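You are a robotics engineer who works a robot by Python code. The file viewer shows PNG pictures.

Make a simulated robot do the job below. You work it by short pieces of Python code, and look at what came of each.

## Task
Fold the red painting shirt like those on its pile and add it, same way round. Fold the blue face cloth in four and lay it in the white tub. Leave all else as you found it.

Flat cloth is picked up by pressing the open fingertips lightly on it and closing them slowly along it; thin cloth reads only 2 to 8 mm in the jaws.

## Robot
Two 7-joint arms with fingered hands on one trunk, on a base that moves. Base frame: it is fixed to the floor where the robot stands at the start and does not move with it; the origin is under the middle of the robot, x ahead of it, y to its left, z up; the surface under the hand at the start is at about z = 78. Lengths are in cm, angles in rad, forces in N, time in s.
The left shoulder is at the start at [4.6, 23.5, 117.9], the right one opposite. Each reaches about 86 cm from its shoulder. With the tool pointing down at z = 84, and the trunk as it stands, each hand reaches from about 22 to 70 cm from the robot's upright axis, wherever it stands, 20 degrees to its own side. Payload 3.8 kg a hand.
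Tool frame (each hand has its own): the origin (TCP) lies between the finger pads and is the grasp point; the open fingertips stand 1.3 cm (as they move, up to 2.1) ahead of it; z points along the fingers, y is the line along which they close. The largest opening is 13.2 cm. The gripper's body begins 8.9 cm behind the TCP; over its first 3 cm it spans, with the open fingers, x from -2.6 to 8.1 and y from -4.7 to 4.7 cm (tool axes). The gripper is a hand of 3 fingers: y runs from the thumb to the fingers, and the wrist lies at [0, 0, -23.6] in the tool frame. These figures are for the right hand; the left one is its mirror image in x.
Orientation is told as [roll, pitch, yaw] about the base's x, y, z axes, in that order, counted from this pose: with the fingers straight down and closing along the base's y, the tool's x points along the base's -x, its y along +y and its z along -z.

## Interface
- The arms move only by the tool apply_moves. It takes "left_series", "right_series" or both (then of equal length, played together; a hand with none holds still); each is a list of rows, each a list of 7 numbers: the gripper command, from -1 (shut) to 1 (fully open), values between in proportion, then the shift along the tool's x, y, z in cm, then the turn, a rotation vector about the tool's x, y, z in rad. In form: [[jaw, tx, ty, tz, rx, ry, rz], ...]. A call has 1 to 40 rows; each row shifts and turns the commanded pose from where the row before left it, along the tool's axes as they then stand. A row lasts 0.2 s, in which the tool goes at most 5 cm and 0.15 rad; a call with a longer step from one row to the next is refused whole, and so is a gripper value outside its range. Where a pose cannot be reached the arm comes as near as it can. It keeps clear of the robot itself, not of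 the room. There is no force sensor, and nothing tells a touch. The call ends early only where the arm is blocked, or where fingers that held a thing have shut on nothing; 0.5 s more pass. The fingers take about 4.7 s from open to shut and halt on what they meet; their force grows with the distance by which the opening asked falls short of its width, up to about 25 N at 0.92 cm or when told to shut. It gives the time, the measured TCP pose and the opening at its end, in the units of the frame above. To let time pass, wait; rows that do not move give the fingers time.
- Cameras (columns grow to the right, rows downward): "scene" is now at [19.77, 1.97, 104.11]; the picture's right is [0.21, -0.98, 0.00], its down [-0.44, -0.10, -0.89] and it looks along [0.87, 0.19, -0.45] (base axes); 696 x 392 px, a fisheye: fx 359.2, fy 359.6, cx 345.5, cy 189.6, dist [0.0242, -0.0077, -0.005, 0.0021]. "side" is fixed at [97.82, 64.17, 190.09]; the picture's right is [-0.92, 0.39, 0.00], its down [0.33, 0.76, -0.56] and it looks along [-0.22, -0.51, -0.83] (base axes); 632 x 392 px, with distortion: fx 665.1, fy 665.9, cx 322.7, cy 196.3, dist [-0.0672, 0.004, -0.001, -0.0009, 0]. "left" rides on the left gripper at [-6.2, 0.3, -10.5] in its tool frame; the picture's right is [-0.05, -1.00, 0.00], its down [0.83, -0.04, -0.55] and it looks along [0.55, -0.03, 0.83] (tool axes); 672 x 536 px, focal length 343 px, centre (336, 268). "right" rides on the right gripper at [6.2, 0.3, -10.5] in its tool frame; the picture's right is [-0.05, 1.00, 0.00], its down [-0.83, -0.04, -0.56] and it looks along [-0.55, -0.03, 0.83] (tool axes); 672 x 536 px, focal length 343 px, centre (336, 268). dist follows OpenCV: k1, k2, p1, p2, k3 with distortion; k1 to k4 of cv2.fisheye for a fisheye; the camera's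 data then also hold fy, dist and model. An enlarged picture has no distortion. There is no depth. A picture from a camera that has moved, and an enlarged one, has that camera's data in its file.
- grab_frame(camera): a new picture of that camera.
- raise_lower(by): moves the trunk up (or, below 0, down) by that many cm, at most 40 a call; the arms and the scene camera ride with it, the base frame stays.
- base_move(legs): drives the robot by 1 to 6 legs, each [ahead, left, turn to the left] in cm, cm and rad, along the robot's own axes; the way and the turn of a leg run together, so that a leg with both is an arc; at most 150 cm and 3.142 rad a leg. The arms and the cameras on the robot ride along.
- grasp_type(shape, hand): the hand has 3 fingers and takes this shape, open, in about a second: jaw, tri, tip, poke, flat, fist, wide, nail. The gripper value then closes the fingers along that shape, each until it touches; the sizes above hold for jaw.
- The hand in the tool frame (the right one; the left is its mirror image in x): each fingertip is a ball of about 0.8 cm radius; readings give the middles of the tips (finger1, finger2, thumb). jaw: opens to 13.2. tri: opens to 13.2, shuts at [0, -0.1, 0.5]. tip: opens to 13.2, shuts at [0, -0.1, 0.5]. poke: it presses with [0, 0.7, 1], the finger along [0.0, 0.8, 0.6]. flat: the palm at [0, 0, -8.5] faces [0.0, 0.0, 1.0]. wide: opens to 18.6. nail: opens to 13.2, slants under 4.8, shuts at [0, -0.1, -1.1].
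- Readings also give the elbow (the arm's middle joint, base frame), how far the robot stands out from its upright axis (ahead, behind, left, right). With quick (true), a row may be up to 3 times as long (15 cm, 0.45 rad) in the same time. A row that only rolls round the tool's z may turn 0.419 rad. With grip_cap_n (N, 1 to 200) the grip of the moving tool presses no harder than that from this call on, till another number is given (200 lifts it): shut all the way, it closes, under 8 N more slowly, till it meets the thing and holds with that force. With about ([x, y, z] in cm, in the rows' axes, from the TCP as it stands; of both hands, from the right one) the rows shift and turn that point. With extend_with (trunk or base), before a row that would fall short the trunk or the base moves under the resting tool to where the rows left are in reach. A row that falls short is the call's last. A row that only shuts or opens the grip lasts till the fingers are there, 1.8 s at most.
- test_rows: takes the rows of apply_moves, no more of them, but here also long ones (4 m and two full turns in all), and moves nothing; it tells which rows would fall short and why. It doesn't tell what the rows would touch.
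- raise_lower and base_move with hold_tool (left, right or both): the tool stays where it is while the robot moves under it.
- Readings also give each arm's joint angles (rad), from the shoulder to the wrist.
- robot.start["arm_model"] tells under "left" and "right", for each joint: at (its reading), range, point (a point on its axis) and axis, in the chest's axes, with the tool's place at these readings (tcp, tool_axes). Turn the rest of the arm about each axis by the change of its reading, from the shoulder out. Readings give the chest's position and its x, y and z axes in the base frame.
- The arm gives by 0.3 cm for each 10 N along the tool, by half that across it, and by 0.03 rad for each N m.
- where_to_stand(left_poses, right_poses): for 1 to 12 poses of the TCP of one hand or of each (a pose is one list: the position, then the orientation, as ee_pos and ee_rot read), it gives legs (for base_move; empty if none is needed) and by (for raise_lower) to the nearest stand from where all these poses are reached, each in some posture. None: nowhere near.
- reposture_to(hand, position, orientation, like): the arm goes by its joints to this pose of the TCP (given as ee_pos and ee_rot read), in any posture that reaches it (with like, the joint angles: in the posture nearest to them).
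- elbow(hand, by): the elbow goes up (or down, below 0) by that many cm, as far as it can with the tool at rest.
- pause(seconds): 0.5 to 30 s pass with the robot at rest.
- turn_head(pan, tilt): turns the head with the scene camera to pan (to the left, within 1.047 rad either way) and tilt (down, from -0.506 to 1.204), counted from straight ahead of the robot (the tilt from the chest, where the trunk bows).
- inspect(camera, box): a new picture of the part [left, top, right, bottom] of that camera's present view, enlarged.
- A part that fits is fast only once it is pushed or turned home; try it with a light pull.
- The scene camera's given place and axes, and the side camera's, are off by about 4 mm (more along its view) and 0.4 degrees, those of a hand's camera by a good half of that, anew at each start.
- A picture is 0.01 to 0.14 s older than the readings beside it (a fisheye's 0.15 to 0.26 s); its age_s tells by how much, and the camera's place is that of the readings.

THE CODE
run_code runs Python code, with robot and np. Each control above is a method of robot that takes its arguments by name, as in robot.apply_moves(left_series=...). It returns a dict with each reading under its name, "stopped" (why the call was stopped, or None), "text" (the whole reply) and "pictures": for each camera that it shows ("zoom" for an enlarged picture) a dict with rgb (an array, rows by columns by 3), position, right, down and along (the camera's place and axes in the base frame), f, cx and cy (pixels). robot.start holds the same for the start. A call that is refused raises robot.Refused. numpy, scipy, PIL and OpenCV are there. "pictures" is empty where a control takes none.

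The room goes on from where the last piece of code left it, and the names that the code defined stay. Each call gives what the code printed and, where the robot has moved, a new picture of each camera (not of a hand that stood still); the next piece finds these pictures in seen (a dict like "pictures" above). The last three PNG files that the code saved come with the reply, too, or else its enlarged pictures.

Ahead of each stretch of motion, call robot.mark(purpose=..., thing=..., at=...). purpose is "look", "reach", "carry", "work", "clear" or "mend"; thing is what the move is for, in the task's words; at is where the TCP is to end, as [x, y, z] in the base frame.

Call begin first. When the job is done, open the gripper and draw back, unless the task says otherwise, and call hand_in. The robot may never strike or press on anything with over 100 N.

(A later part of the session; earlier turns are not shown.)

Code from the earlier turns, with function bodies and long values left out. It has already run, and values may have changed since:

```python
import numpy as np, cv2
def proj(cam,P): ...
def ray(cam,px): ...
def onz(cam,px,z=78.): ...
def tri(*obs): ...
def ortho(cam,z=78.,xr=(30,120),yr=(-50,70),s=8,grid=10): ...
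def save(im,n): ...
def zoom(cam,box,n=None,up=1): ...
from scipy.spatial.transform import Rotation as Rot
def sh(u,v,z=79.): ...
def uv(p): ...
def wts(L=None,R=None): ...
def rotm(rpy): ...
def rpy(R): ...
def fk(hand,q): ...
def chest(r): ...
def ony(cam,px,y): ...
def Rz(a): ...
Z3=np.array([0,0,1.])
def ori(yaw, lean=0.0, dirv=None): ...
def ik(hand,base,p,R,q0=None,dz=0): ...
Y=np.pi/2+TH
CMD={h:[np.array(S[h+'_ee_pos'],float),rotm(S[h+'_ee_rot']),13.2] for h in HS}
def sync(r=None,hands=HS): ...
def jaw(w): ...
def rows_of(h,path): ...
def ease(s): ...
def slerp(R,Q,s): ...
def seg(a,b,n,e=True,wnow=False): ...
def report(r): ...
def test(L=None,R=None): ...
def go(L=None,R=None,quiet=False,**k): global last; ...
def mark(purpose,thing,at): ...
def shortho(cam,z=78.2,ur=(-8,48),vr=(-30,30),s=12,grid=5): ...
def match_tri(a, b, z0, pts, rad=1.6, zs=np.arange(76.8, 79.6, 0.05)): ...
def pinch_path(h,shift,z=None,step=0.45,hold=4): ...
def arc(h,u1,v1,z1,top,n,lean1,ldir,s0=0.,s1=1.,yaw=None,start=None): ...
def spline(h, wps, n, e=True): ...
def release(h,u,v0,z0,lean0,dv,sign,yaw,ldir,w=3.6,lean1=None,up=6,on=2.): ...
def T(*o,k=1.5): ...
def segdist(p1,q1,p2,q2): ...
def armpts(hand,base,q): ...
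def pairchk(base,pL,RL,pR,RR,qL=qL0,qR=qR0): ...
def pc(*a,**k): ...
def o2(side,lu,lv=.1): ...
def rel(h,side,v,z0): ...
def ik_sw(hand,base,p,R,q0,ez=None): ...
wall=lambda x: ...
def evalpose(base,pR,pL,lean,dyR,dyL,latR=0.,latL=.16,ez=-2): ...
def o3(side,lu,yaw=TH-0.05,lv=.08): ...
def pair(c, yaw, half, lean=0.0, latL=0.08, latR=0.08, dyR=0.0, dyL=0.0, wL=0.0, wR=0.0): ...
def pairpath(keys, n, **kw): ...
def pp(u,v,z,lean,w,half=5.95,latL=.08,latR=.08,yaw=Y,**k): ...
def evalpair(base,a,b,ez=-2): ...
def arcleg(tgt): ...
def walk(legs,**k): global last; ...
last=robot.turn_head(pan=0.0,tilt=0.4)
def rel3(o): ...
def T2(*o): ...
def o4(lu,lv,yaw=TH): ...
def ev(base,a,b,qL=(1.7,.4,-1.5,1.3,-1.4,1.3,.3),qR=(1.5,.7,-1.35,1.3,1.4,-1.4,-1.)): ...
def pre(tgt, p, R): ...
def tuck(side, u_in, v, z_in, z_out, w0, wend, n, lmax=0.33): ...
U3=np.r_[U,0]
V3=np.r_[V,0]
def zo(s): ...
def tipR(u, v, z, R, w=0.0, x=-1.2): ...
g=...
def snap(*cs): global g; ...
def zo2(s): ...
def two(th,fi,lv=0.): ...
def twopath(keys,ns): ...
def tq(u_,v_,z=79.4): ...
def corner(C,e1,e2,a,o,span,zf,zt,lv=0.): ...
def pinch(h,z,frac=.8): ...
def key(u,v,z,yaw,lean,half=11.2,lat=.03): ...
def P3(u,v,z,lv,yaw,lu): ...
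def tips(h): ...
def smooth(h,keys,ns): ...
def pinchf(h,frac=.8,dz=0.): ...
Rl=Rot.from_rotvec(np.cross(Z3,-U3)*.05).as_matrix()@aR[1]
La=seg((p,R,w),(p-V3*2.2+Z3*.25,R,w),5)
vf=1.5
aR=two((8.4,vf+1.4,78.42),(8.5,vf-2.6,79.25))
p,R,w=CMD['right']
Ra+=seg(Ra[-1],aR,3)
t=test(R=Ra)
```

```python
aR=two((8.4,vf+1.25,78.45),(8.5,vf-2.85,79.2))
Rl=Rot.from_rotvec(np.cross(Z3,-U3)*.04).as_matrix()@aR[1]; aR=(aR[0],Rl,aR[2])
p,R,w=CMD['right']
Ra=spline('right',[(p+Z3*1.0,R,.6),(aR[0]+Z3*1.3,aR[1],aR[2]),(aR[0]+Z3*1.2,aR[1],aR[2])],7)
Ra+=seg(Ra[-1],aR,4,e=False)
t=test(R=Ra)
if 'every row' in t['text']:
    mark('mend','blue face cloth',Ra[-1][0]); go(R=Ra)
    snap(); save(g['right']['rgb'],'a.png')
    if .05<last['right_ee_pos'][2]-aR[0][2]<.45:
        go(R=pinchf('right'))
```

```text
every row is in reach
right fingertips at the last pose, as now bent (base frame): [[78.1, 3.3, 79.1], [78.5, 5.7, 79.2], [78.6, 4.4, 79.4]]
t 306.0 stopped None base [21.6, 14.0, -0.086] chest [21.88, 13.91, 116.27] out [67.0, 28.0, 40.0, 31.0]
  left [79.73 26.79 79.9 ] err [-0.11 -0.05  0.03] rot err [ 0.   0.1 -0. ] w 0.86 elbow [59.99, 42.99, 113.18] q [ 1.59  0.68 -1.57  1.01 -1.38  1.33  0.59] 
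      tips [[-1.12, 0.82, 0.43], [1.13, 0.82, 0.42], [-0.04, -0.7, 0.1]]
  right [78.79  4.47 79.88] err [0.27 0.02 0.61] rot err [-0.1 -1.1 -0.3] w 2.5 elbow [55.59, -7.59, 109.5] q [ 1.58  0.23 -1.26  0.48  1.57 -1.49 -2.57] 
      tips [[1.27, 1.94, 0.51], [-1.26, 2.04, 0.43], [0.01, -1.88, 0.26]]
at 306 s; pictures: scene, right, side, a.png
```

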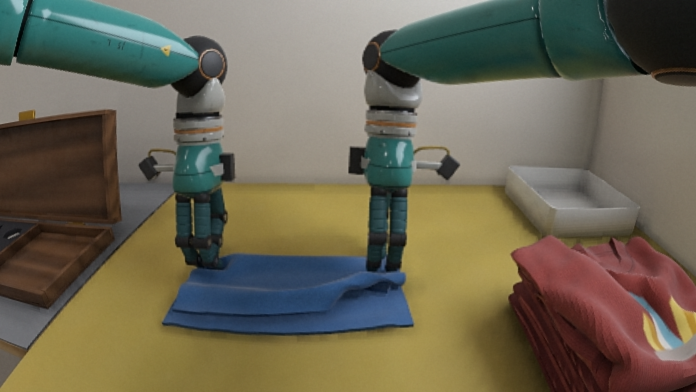

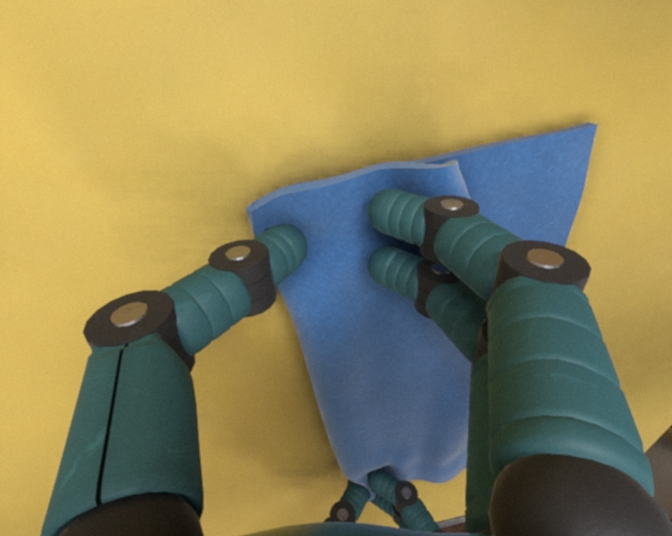

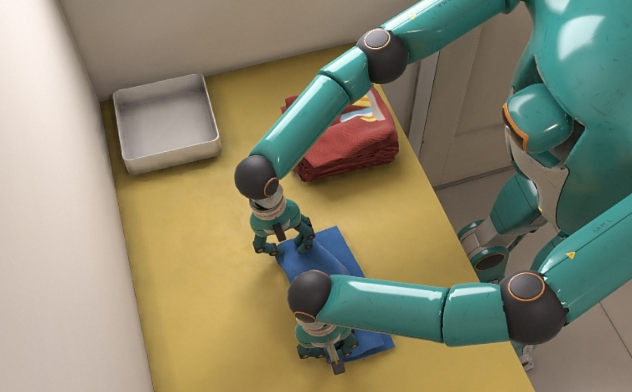

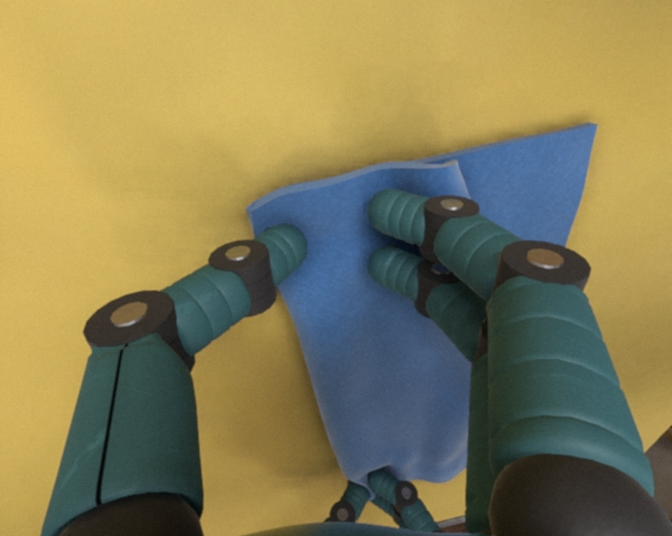

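```python
a2=two((8.4,vf+1.35,79.2),(8.5,vf-2.85,79.2))
Ra=seg(tuple(CMD['right']),a2,3,e=False)
sv=list(CMD['right']); CMD['right']=list(a2); Ra+=pinchf('right',.6); CMD['right']=sv
mark('work','blue face cloth',Ra[-1][0]); go(R=Ra)
```

```text
t 309.8 stopped None base [21.6, 14.0, -0.086] chest [21.97, 13.9, 116.15] out [65.0, 28.0, 40.0, 32.0]
  left [79.77 26.79 79.92] err [-0.07 -0.05  0.05] rot err [ 0.   0.1 -0. ] w 0.86 elbow [60.1, 43.1, 113.19] q [ 1.59  0.69 -1.57  1.02 -1.38  1.33  0.6 ] 
      tips [[-1.12, 0.82, 0.43], [1.13, 0.82, 0.42], [-0.04, -0.7, 0.1]]
  right [77.77  4.59 79.82] err [0.03 0.05 0.17] rot err [0.4 0.4 0.2] w 0.51 elbow [55.6, -14.29, 109.89] q [ 1.55  0.44 -1.35  1.    1.45 -1.36 -2.23] 
      tips [[1.17, 0.67, 0.31], [-1.22, 0.58, 0.31], [0.02, -0.48, 0.11]]
at 310 s; pictures: scene, right, side
```

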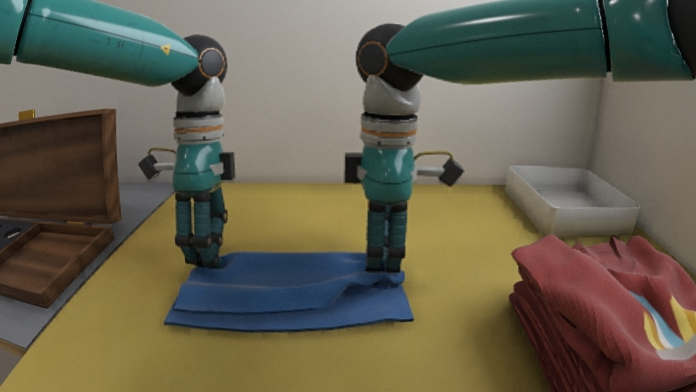

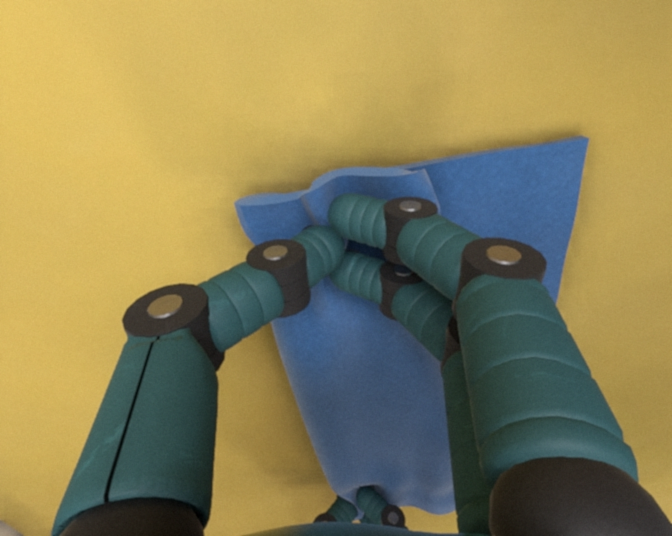

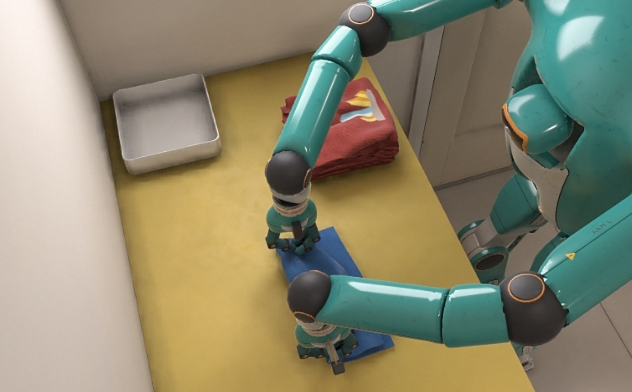

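```python
p,R,w=CMD['left']; La=seg((p,R,w),(p-V3*2.0,R,w),6)
p,R,w=CMD['right']; Ra=seg((p,R,w),(p-V3*3.6,R,w),6); q=Ra[-1][0]
Ra+=[(q+Z3*.4,R,.5),(q+Z3*1.2,R,.9),(q+Z3*2.0,R,1.3)]
aR=two((8.4,1.8,78.5),(8.5,-4.1,79.2))
Ra+=seg(Ra[-1],(aR[0]+Z3*2.6,aR[1],aR[2]),6)
t=test(L=La+La[-1:]*9,R=Ra)
if 'every row' in t['text']:
    mark('mend','blue face cloth',aR[0]); go(L=La,R=Ra)
snap(); save(shortho(g['right'],78.6,(0,20),(-16,8),26,grid=2),'a.png')
```

```text
every row is in reach
left fingertips at the last pose, as now bent (base frame): [[77.1, 28.3, 79.6], [76.8, 25.9, 79.6], [78.5, 26.9, 79.7]]
right fingertips at the last pose, as now bent (base frame): [[75.9, 3.5, 81.7], [76.3, 5.8, 81.7], [77.2, 4.5, 81.8]]
t 313.2 stopped None base [21.6, 14.0, -0.086] chest [22.01, 13.89, 116.15] out [64.0, 28.0, 42.0, 32.0]
  left [77.82 26.99 79.9 ] err [-0.03 -0.02  0.03] rot err [ 0.   0.1 -0. ] w 0.86 elbow [59.7, 45.0, 113.81] q [ 1.59  0.75 -1.58  1.16 -1.4   1.3   0.68] 
      tips [[-1.12, 0.82, 0.43], [1.13, 0.82, 0.42], [-0.04, -0.7, 0.1]]
  right [76.69  4.59 81.94] err [ 0.04 -0.02  0.04] rot err [ 0.2 -0.1  0.2] w 4.1 elbow [55.9, -13.4, 110.6] q [ 1.58  0.41 -1.31  0.92  1.54 -1.48 -2.31] 
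      tips [[1.16, 2.93, 0.65], [-1.23, 2.87, 0.47], [0.08, -2.95, 0.44]]
at 313 s; pictures: scene, right, left, side, a.png
```

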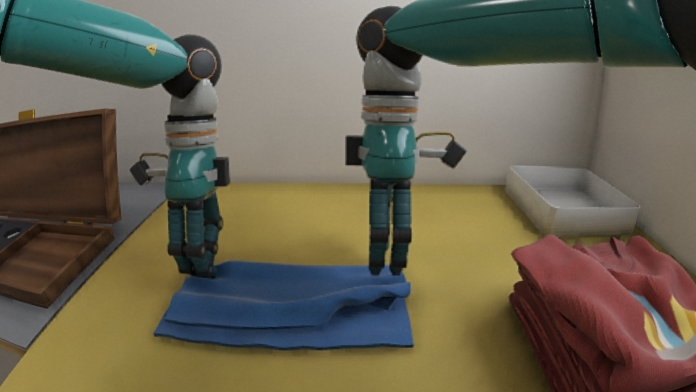

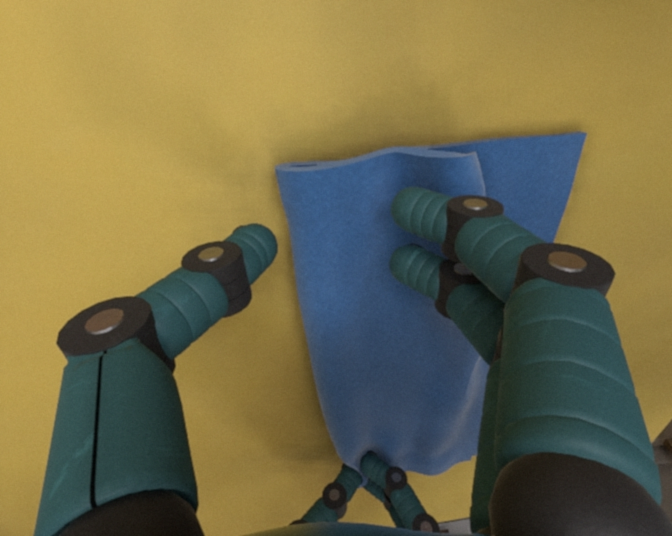

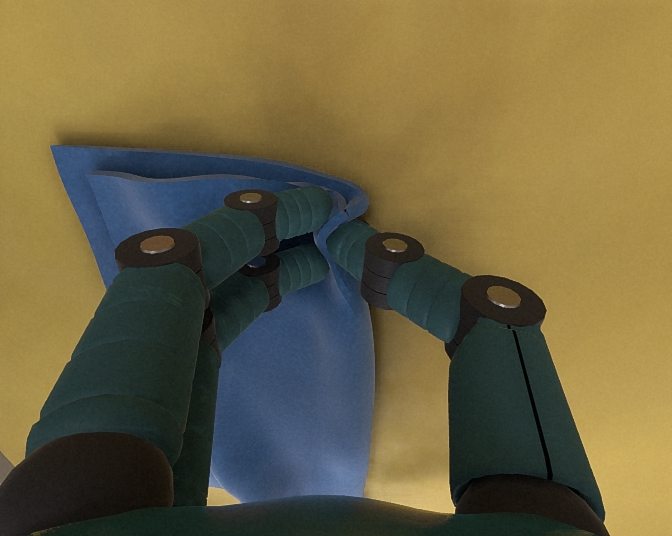

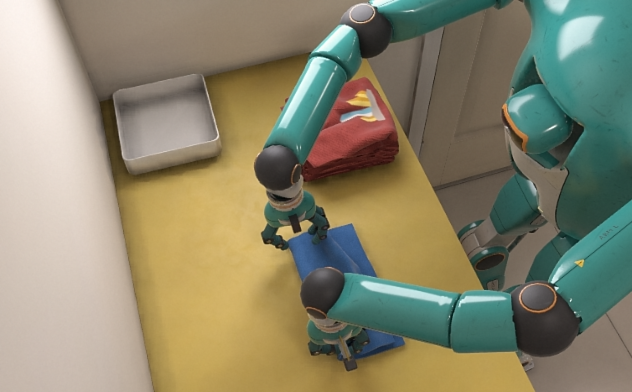

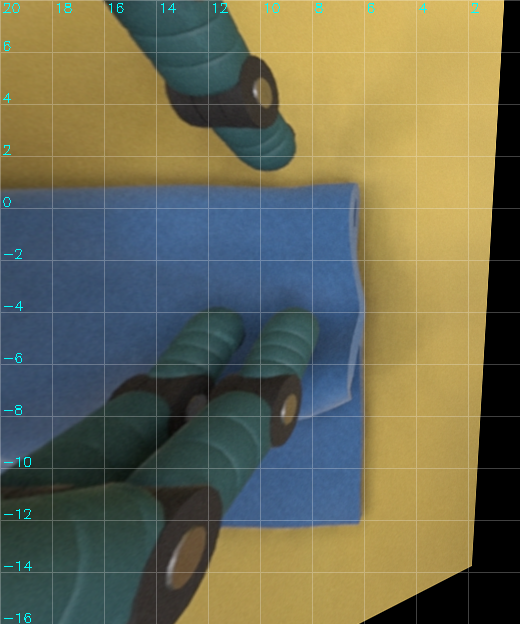

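```python
aR=two((8.6,2.35,78.45),(8.6,-3.3,79.15))
Ra=spline('right',[(aR[0]+Z3*1.5,aR[1],aR[2]),aR],6)
t=test(R=Ra)
if 'every row' in t['text']:
    mark('mend','blue face cloth',aR[0]); go(R=Ra)
    if .05<last['right_ee_pos'][2]-aR[0][2]<.45:
        p,R,w=CMD['right']; s=R[:,1]*w/2; s[2]=0
        P_=pinch_path('right',s,None,step=.4,hold=3)
        P_=[(q-Z3*.2*(1-w_/w),R_,w_) for q,R_,w_ in P_]
        go(R=P_)
```

```text
every row is in reach
right fingertips at the last pose, as now bent (base frame): [[74.3, 3.8, 79.0], [74.6, 6.1, 79.1], [80.3, 4.4, 78.5]]
t 314.6 stopped None base [21.6, 14.0, -0.086] chest [21.93, 13.89, 116.22] out [65.0, 28.0, 42.0, 31.0]
  left [77.75 26.99 79.92] err [-0.1  -0.02  0.05] rot err [ 0.   0.1 -0. ] w 0.86 elbow [59.7, 45.0, 113.81] q [ 1.59  0.75 -1.58  1.16 -1.4   1.3   0.68] 
      tips [[-1.12, 0.82, 0.43], [1.13, 0.82, 0.42], [-0.04, -0.7, 0.1]]
  right [77.42  4.72 79.67] err [0.08 0.02 0.42] rot err [ 0.2 -0.3  0. ] w 4.02 elbow [55.7, -11.3, 109.42] q [ 1.56  0.34 -1.31  0.78  1.52 -1.46 -2.4 ] 
      tips [[1.2, 2.83, 0.47], [-1.21, 2.8, 0.49], [-0.01, -2.85, 0.33]]
t 317.3 stopped None base [21.6, 14.0, -0.086] chest [22.0, 13.89, 116.18] out [63.0, 28.0, 42.0, 32.0]
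  left [77.77 26.99 79.9 ] err [-0.08 -0.02  0.03] rot err [ 0.   0.1 -0. ] w 0.86 elbow [59.7, 45.0, 113.81] q [ 1.59  0.75 -1.58  1.16 -1.4   1.3   0.68] 
      tips [[-1.12, 0.82, 0.43], [1.13, 0.82, 0.42], [-0.04, -0.7, 0.1]]
  right [75.6   4.92 79.47] err [0.24 0.04 0.42] rot err [ 0.4 -0.2  0.2] w 1.13 elbow [55.52, -13.51, 109.11] q [ 1.53  0.4  -1.31  0.94  1.51 -1.46 -2.31] 
      tips [[1.19, 0.9, 0.32], [-1.13, 0.91, 0.3], [-0.02, -0.8, 0.16]]
at 317 s; pictures: scene, right, side
```

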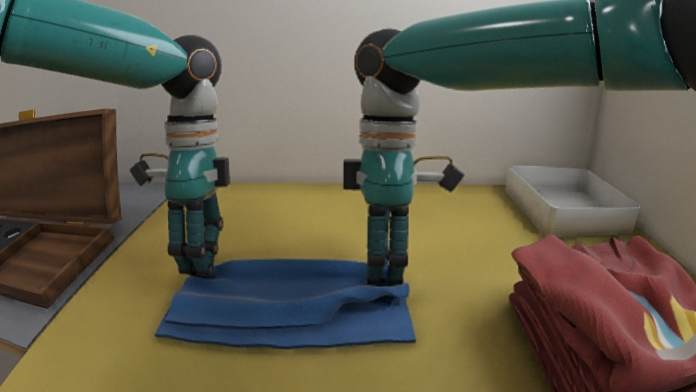

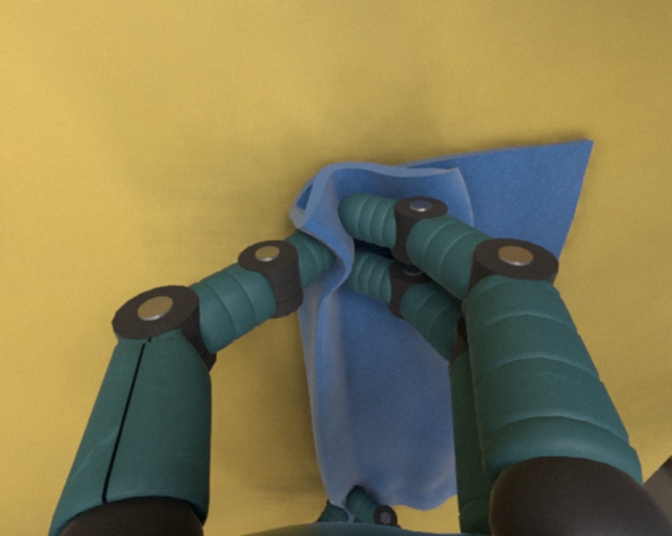

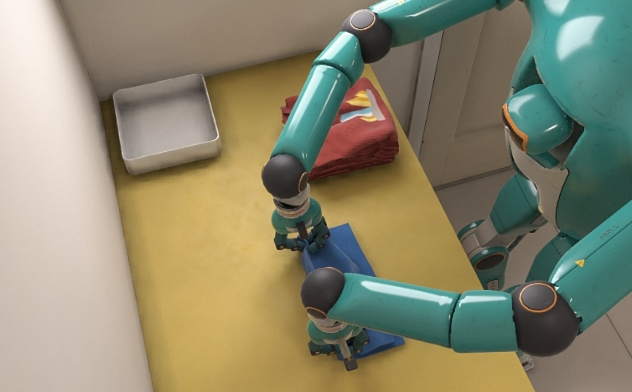

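```python
print(uv(CMD['left'][0]),uv(CMD['right'][0]))
l1,r1=pp(19.8,-3,84,-.05,0.,half=11.15,latL=.02,latR=.02); l2,r2=pp(19.8,-2,96,.0,0.,half=11.2,latL=.02,latR=.02)
La=spline('left',[l1,l2],12); Ra=spline('right',[r1,r2],12)
t=test(L=La,R=Ra)
if 'every row' in t['text']:
    mark('work','blue face cloth',Ra[-1][0]); go(L=La,R=Ra)
snap(); pb=proj(g['scene'],sh(19.8,-2,88)); zsb=zoom('scene',[int(pb[0]-150),int(pb[1]-90),int(pb[0]+150),int(pb[1]+80)],'b.png',1.4)
```

```text
[30.87 -1.87] [ 8.6 -2.4]
every row is in reach
left fingertips at the last pose, as now bent (base frame): [[77.0, 28.4, 95.6], [76.8, 26.0, 95.6], [78.4, 27.1, 95.9]]
right fingertips at the last pose, as now bent (base frame): [[74.9, 3.7, 95.7], [75.1, 6.1, 95.8], [76.7, 4.8, 96.0]]
t 320.3 stopped None base [21.6, 14.0, -0.086] chest [21.99, 13.91, 116.29] out [60.0, 28.0, 46.0, 35.0]
  left [77.7  27.15 95.97] err [-0.03 -0.01 -0.03] rot err [-0.3  0.  -0.1] w 0.82 elbow [57.71, 49.61, 123.2] q [ 1.82  0.98 -1.51  1.46 -1.35  1.41  0.84] 
      tips [[-1.12, 0.82, 0.43], [1.13, 0.82, 0.42], [-0.04, -0.7, 0.1]]
  right [75.9   4.88 96.09] err [0.14 0.04 0.09] rot err [ 0.3 -0.2  0.2] w 1.13 elbow [55.69, -17.81, 118.39] q [ 1.74  0.61 -1.23  1.27  1.59 -1.59 -2.12] 
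      tips [[1.19, 0.9, 0.32], [-1.13, 0.91, 0.3], [0.06, -0.73, 0.14]]
at 321 s; pictures: scene, right, left, side, b.png
```

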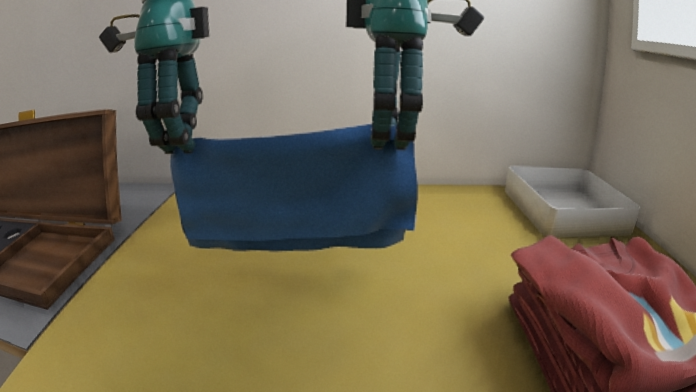

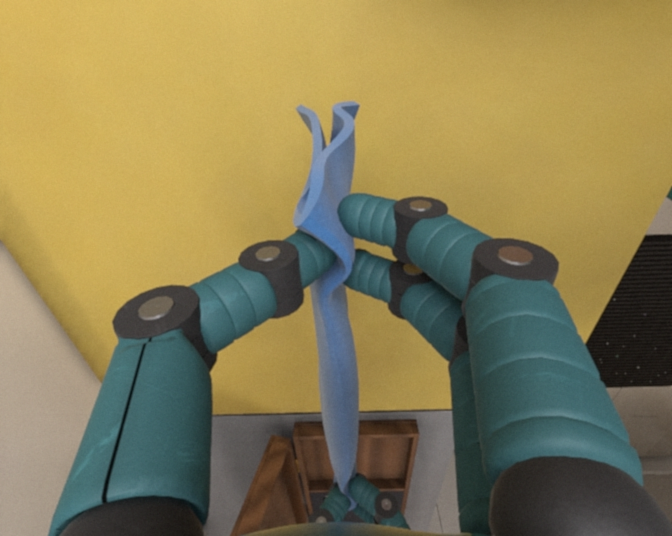

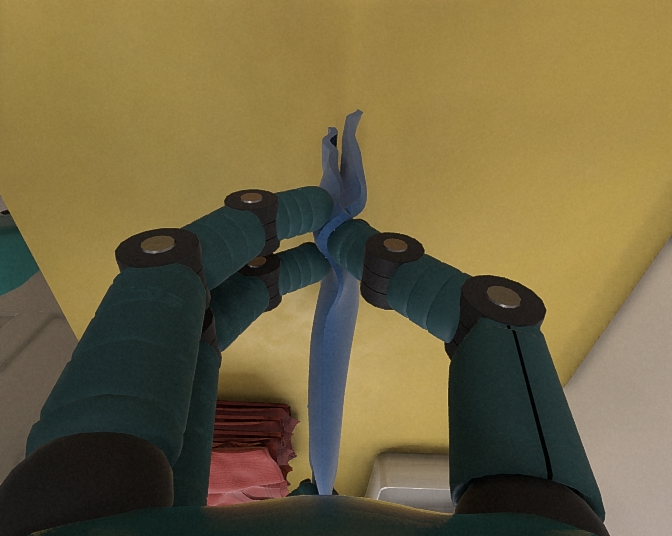

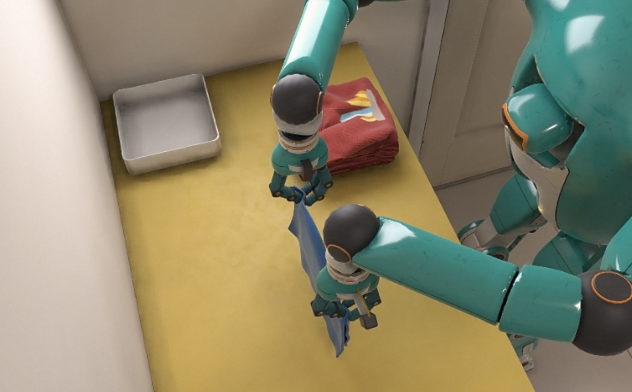

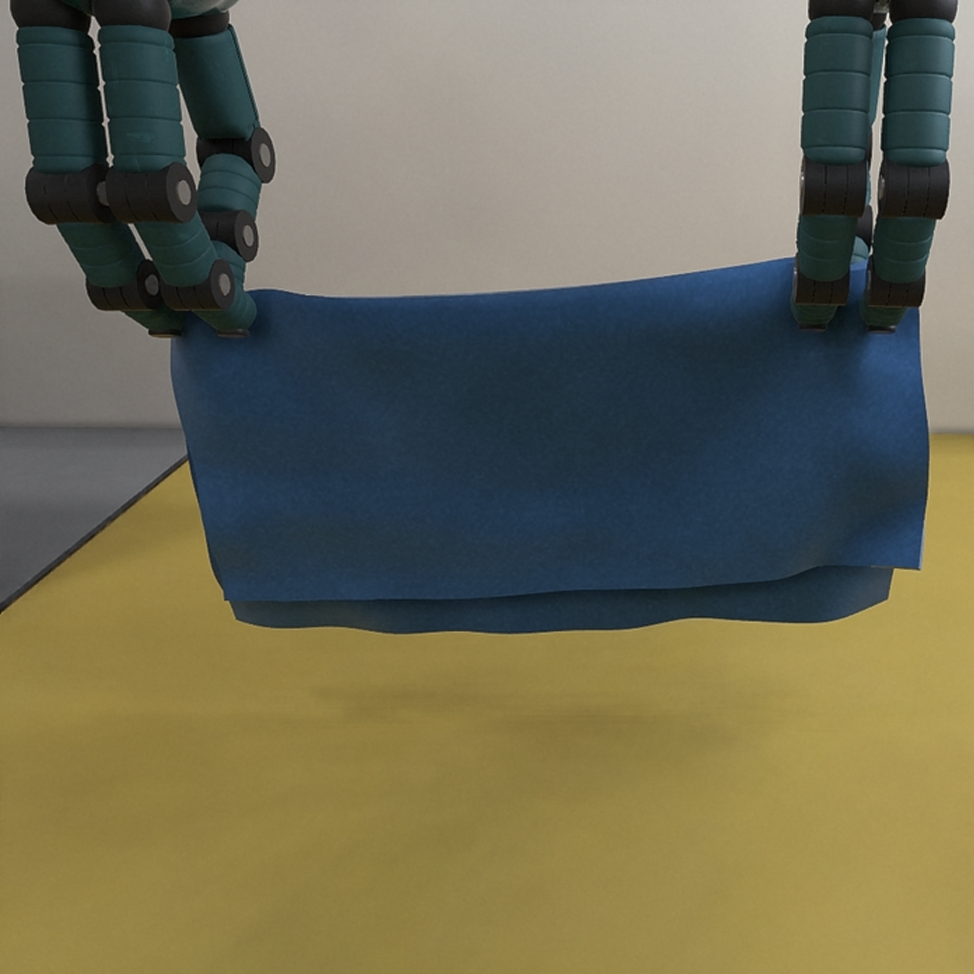

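```python
ks=[key(19.8,-2,96,Y,0,11.2,.02),key(19.8,3.5,94.5,Y,.08,11.2,.02),key(19.8,6,92.3,Y,.15,11.2,.02)]
L1,R1=pairpath(ks,7)
ks=[key(19.8,6,92.3,Y,.15,11.2,.02),key(19.8,.5,88.2,Y,.22,11.2,.02),key(19.8,-6,83.5,Y,.33,11.2,.02),key(19.8,-10.5,80.9,Y,.42,11.2,.02)]
L2,R2=pairpath(ks,16)
t=test(L=L1+L2,R=R1+R2)
if 'every row' in t['text']:
    mark('work','blue face cloth',R2[-1][0]); go(L=L1+L2,R=R1+R2)
snap(); pb=proj(g['scene'],sh(19.8,-4,79)); zsb=zoom('scene',[int(pb[0]-150),int(pb[1]-90),int(pb[0]+150),int(pb[1]+60)],'b.png',1.4)
```

```text
every row is in reach
left fingertips at the last pose, as now bent (base frame): [[68.8, 29.1, 80.2], [68.6, 26.7, 80.2], [69.9, 27.8, 81.1]]
right fingertips at the last pose, as now bent (base frame): [[66.6, 4.4, 80.3], [66.8, 6.8, 80.3], [68.1, 5.5, 81.2]]
t 327.5 stopped None base [21.6, 14.0, -0.086] chest [22.02, 13.89, 116.23] out [50.0, 28.0, 52.0, 40.0]
  left [69.28 27.89 80.9 ] err [ 0.01 -0.01  0.  ] rot err [-0.6  0.2  0. ] w 0.82 elbow [55.1, 55.5, 116.31] q [ 1.53  1.1  -1.7   2.13 -2.32  1.07  1.64] 
      tips [[-1.26, 0.68, 0.27], [1.23, 0.73, 0.28], [-0.04, -0.7, 0.1]]
  right [67.38  5.57 80.97] err [ 0.08 -0.02  0.07] rot err [-0.1  0.6  0. ] w 1.09 elbow [53.39, -22.49, 110.3] q [ 1.49  0.69 -1.5   1.94  0.85 -1.35 -1.44] 
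      tips [[1.19, 0.9, 0.32], [-1.21, 0.82, 0.29], [-0.02, -0.77, 0.1]]
at 327 s; pictures: scene, right, left, side, b.png
```

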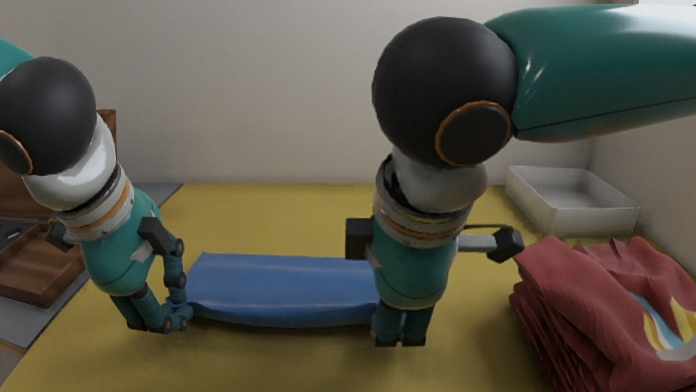

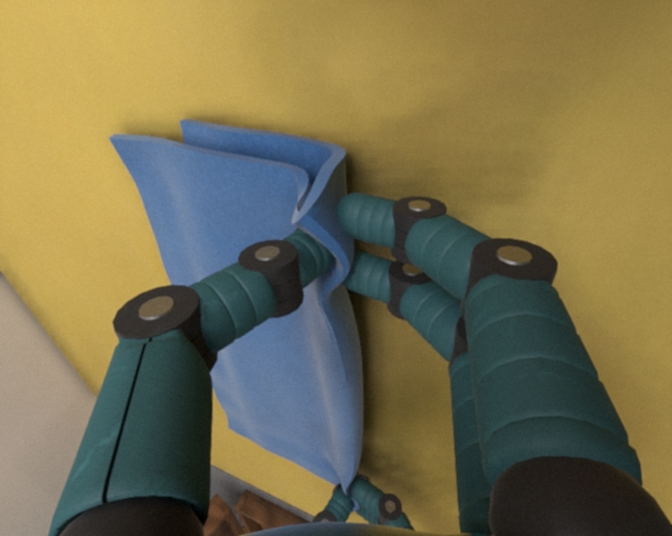

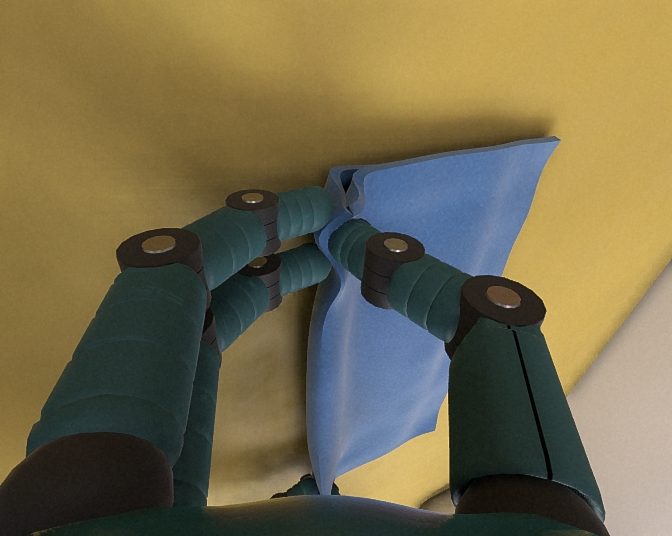

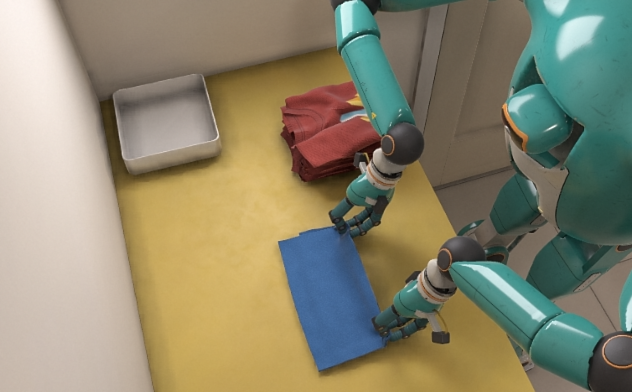

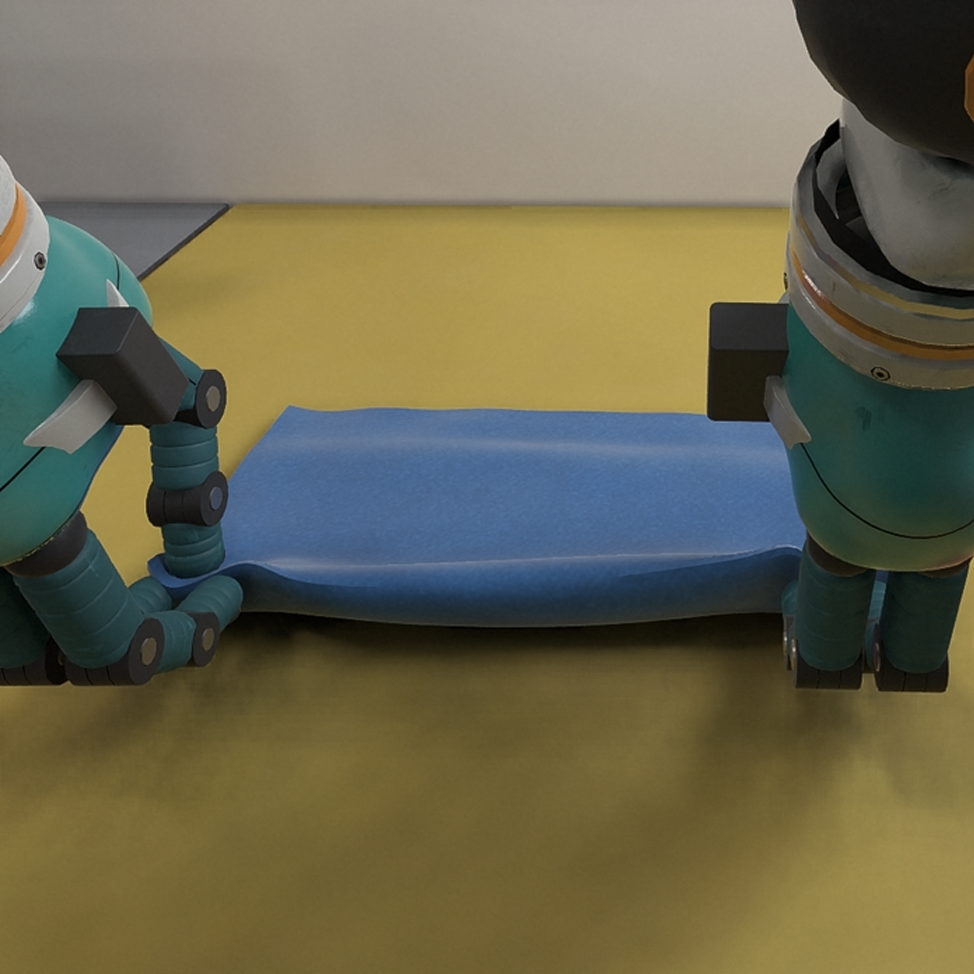

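```python
def rel(u,lu):
    return [(sh(u,-11.6,80.8),o4(lu,-.38,Y),1.8),(sh(u,-13.3,80.6),o4(lu,-.28,Y),3.0),(sh(u,-15,80.9),o4(lu,-.18,Y),3.6),(sh(u,-15,86),o4(lu,-.08,Y),4.2)]
La=spline('left',rel(31,.02),14); Ra=spline('right',rel(8.6,-.02),14)
t=test(L=La,R=Ra)
if 'every row' in t['text']:
    mark('clear','blue face cloth',Ra[-1][0]); go(L=La,R=Ra)
snap(); zsb=zoom('scene',[int(pb[0]-150),int(pb[1]-90),int(pb[0]+150),int(pb[1]+70)],'b.png',1.4)
pz=proj(g['side'],sh(19,-5,79)); zd=zoom('side',[int(pz[0]-90),int(pz[1]-95),int(pz[0]+90),min(392,int(pz[1]+90))])
save(shortho(zd,78.8,(0,40),(-18,8),24,grid=2),'a.png')
```

```text
every row is in reach
left fingertips at the last pose, as now bent (base frame): [[64.2, 29.5, 85.6], [63.9, 27.1, 85.7], [65.5, 28.2, 86.0]]
right fingertips at the last pose, as now bent (base frame): [[61.9, 4.9, 85.7], [62.3, 7.2, 85.7], [63.7, 5.9, 86.0]]
t 330.7 stopped None base [21.6, 14.0, -0.086] chest [22.01, 13.89, 116.24] out [48.0, 28.0, 52.0, 40.0]
  left [64.69 28.26 86.  ] err [-0.09 -0.04  0.  ] rot err [-0.6  0.4  0.2] w 4.13 elbow [54.9, 55.5, 120.8] q [ 1.69  1.16 -1.64  2.09 -1.7   1.15  1.32] 
      tips [[-1.24, 2.83, 0.48], [1.24, 2.9, 0.53], [-0.03, -3.01, 0.37]]
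  right [62.87  6.02 86.08] err [0.06 0.03 0.08] rot err [ 0.3 -0.   0.3] w 4.06 elbow [53.71, -23.08, 113.41] q [ 1.56  0.73 -1.35  1.91  1.34 -1.43 -1.62] 
      tips [[1.08, 2.79, 0.48], [-1.17, 2.84, 0.44], [-0.01, -3.05, 0.42]]
at 331 s; pictures: scene, right, left, side, b.png, a.png
```

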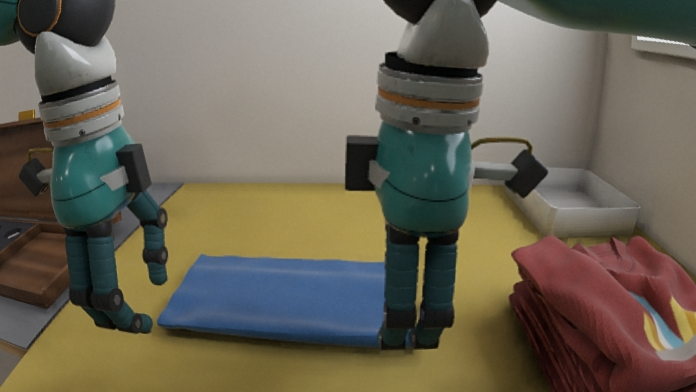

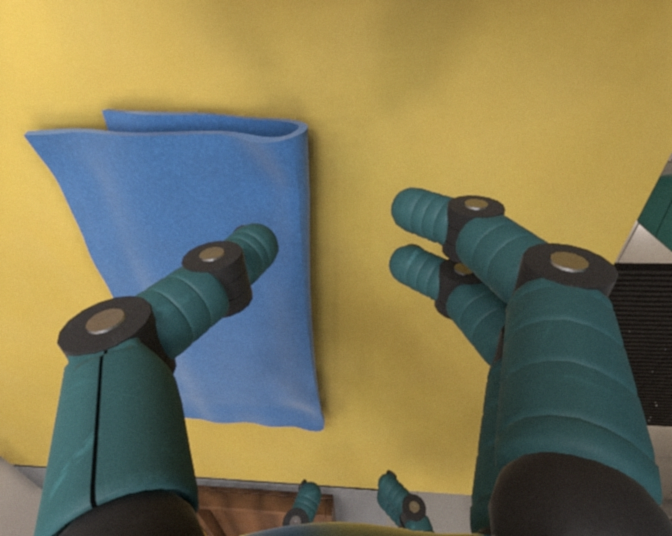

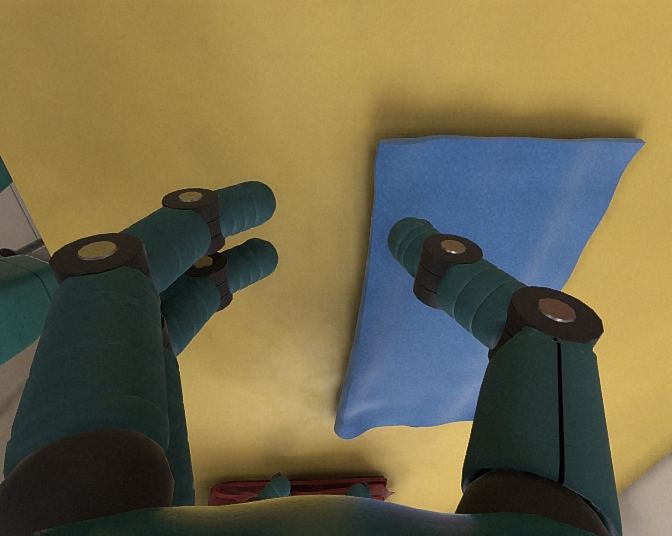

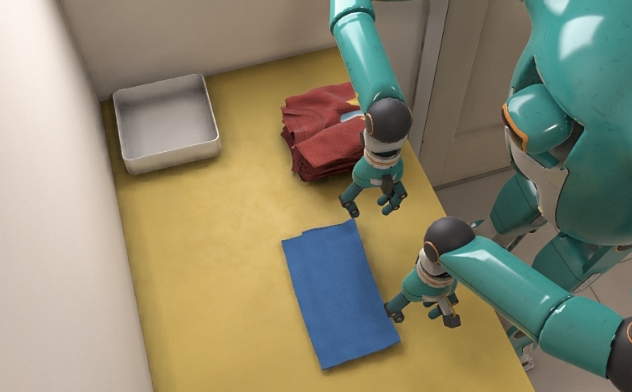

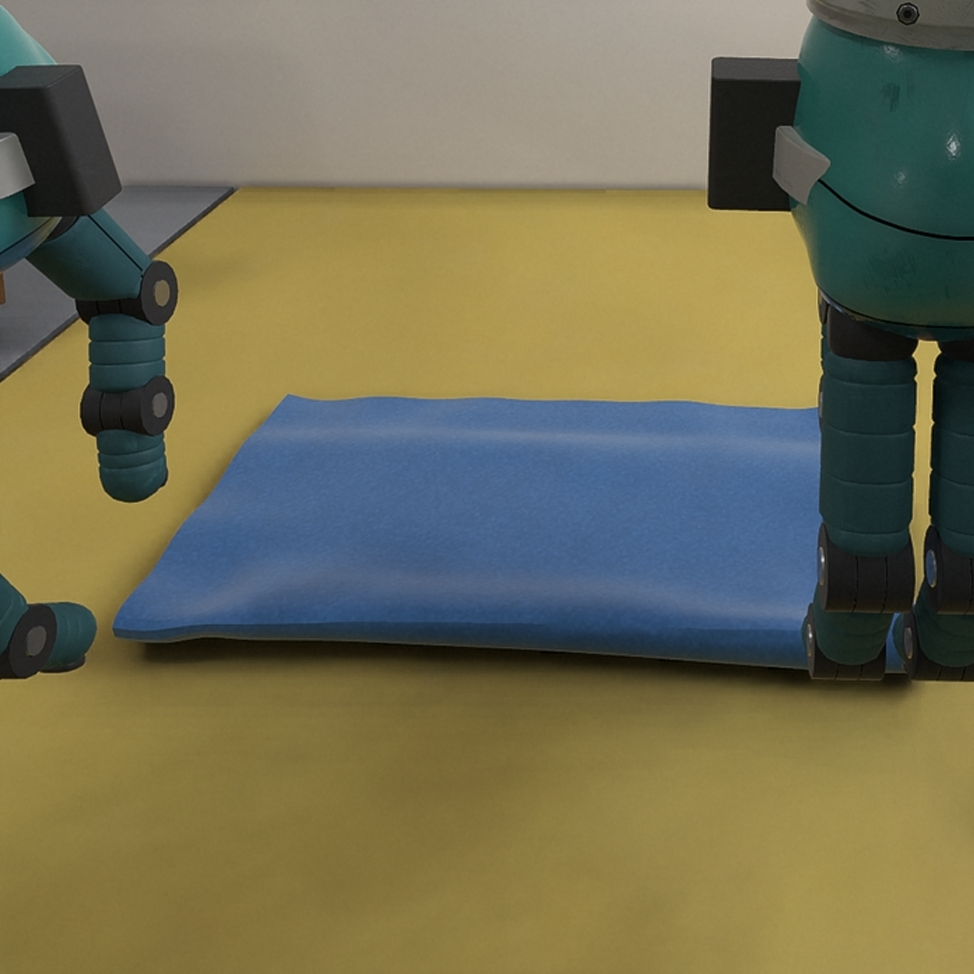

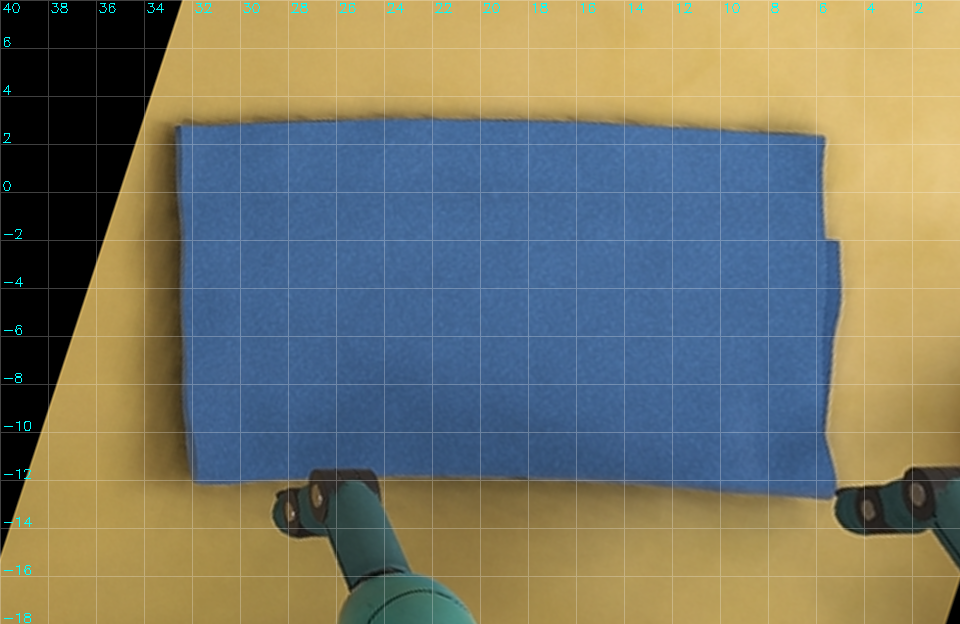

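```python
print('L cam far corner',uv(onz(g['left'],(645,142),78.4)),'R cam',uv(onz(g['right'],(25,133),78.4)),'bottom',uv(onz(g['right'],(103,111),78.3)))
aL=two((30.5,3.95,78.6),(30.5,-1.0,79.2)); aR=two((8.1,3.5,78.55),(8.1,-1.4,79.2))
La=spline('left',[(aL[0]+Z3*4.5-V3*4,aL[1],aL[2]),(aL[0]+Z3*2,aL[1],aL[2]),aL],14)
Ra=spline('right',[(aR[0]+Z3*4.5-V3*4,aR[1],aR[2]),(aR[0]+Z3*2,aR[1],aR[2]),aR],14)
t=test(L=La,R=Ra)
if 'every row' in t['text']:
    mark('mend','blue face cloth',Ra[-1][0]); go(L=La,R=Ra)
```

```text
L cam far corner [33.28  2.2 ] R cam [6.03 2.57] bottom [ 5.11 -2.34]
every row is in reach
left fingertips at the last pose, as now bent (base frame): [[78.5, 27.7, 79.2], [78.1, 25.3, 79.2], [84.1, 26.0, 78.6]]
right fingertips at the last pose, as now bent (base frame): [[76.0, 3.1, 79.2], [76.2, 5.5, 79.2], [81.8, 3.8, 78.6]]
t 333.9 stopped None base [21.6, 14.01, -0.086] chest [21.85, 13.9, 116.28] out [66.0, 28.0, 38.0, 31.0]
  left [81.2  26.31 79.74] err [-0.   -0.04  0.39] rot err [-0.5 -0.5  0.2] w 3.35 elbow [60.21, 41.5, 112.89] q [ 1.59  0.63 -1.59  0.91 -1.35  1.31  0.57] 
      tips [[-1.28, 2.46, 0.57], [1.22, 2.51, 0.61], [-0.08, -2.48, 0.42]]
  right [78.97  4.12 79.64] err [0.15 0.05 0.32] rot err [ 0.4 -0.2  0.2] w 3.16 elbow [55.7, -8.61, 109.59] q [ 1.58  0.26 -1.3   0.57  1.54 -1.46 -2.53] 
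      tips [[1.25, 2.38, 0.6], [-1.16, 2.39, 0.51], [0.01, -2.44, 0.49]]
at 334 s; pictures: scene, right, left, side
```

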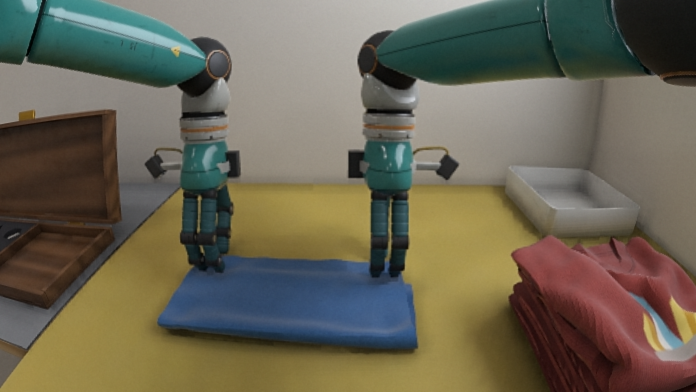

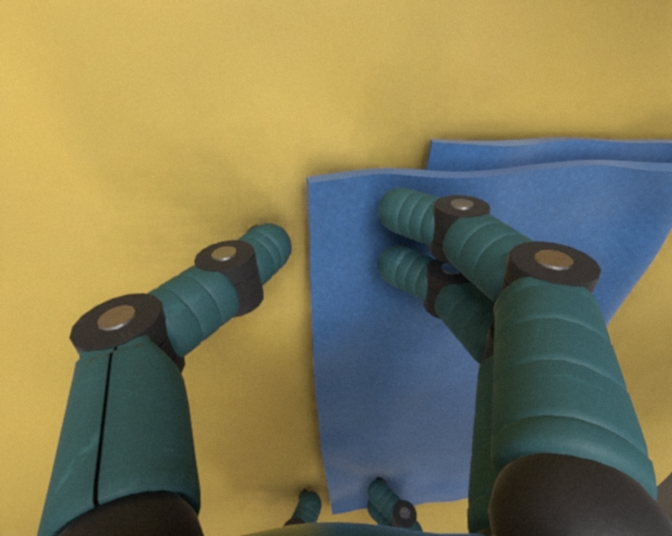

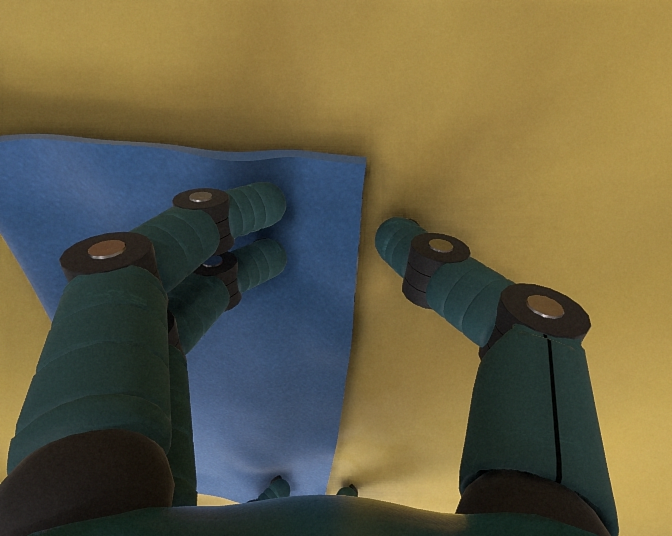

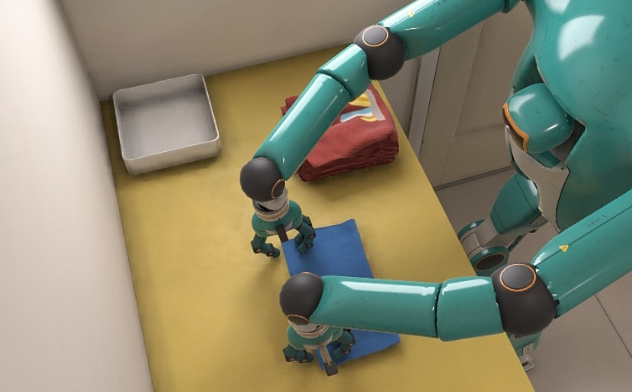

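```python
KL=[[30.5,3.9,78.75,30.5,-1.0,79.0],[30.5,.7,78.7,30.5,-1.0,78.9]]
KR=[[8.1,3.45,78.7,8.1,-1.4,78.95],[8.1,.3,78.65,8.1,-1.4,78.85]]
La=smooth('left',KL,[2,8]); Ra=smooth('right',KR,[2,8]); La+=La[-1:]*3; Ra+=Ra[-1:]*3
mark('mend','blue face cloth',Ra[-1][0]); go(L=La,R=Ra)
```

```text
t 337.0 stopped None base [21.6, 14.0, -0.086] chest [21.89, 13.89, 116.29] out [65.0, 28.0, 40.0, 31.0]
  left [79.67 26.34 79.61] err [ 0.09 -0.15  0.36] rot err [-0.6 -0.7 -0.3] w 0.82 elbow [59.99, 43.19, 113.49] q [ 1.59  0.69 -1.6   1.04 -1.37  1.29  0.64] 
      tips [[-1.16, 0.86, 0.32], [1.15, 0.76, 0.31], [-0.02, -0.5, 0.03]]
  right [77.3   4.24 79.4 ] err [0.08 0.03 0.2 ] rot err [ 0.3 -0.2 -0.3] w 0.7 elbow [55.7, -11.9, 109.7] q [ 1.56  0.36 -1.35  0.81  1.55 -1.43 -2.39] 
      tips [[1.2, 0.81, 0.42], [-1.2, 0.52, 0.15], [-0.02, -0.55, 0.03]]
at 337 s; pictures: scene, right, left, side
```

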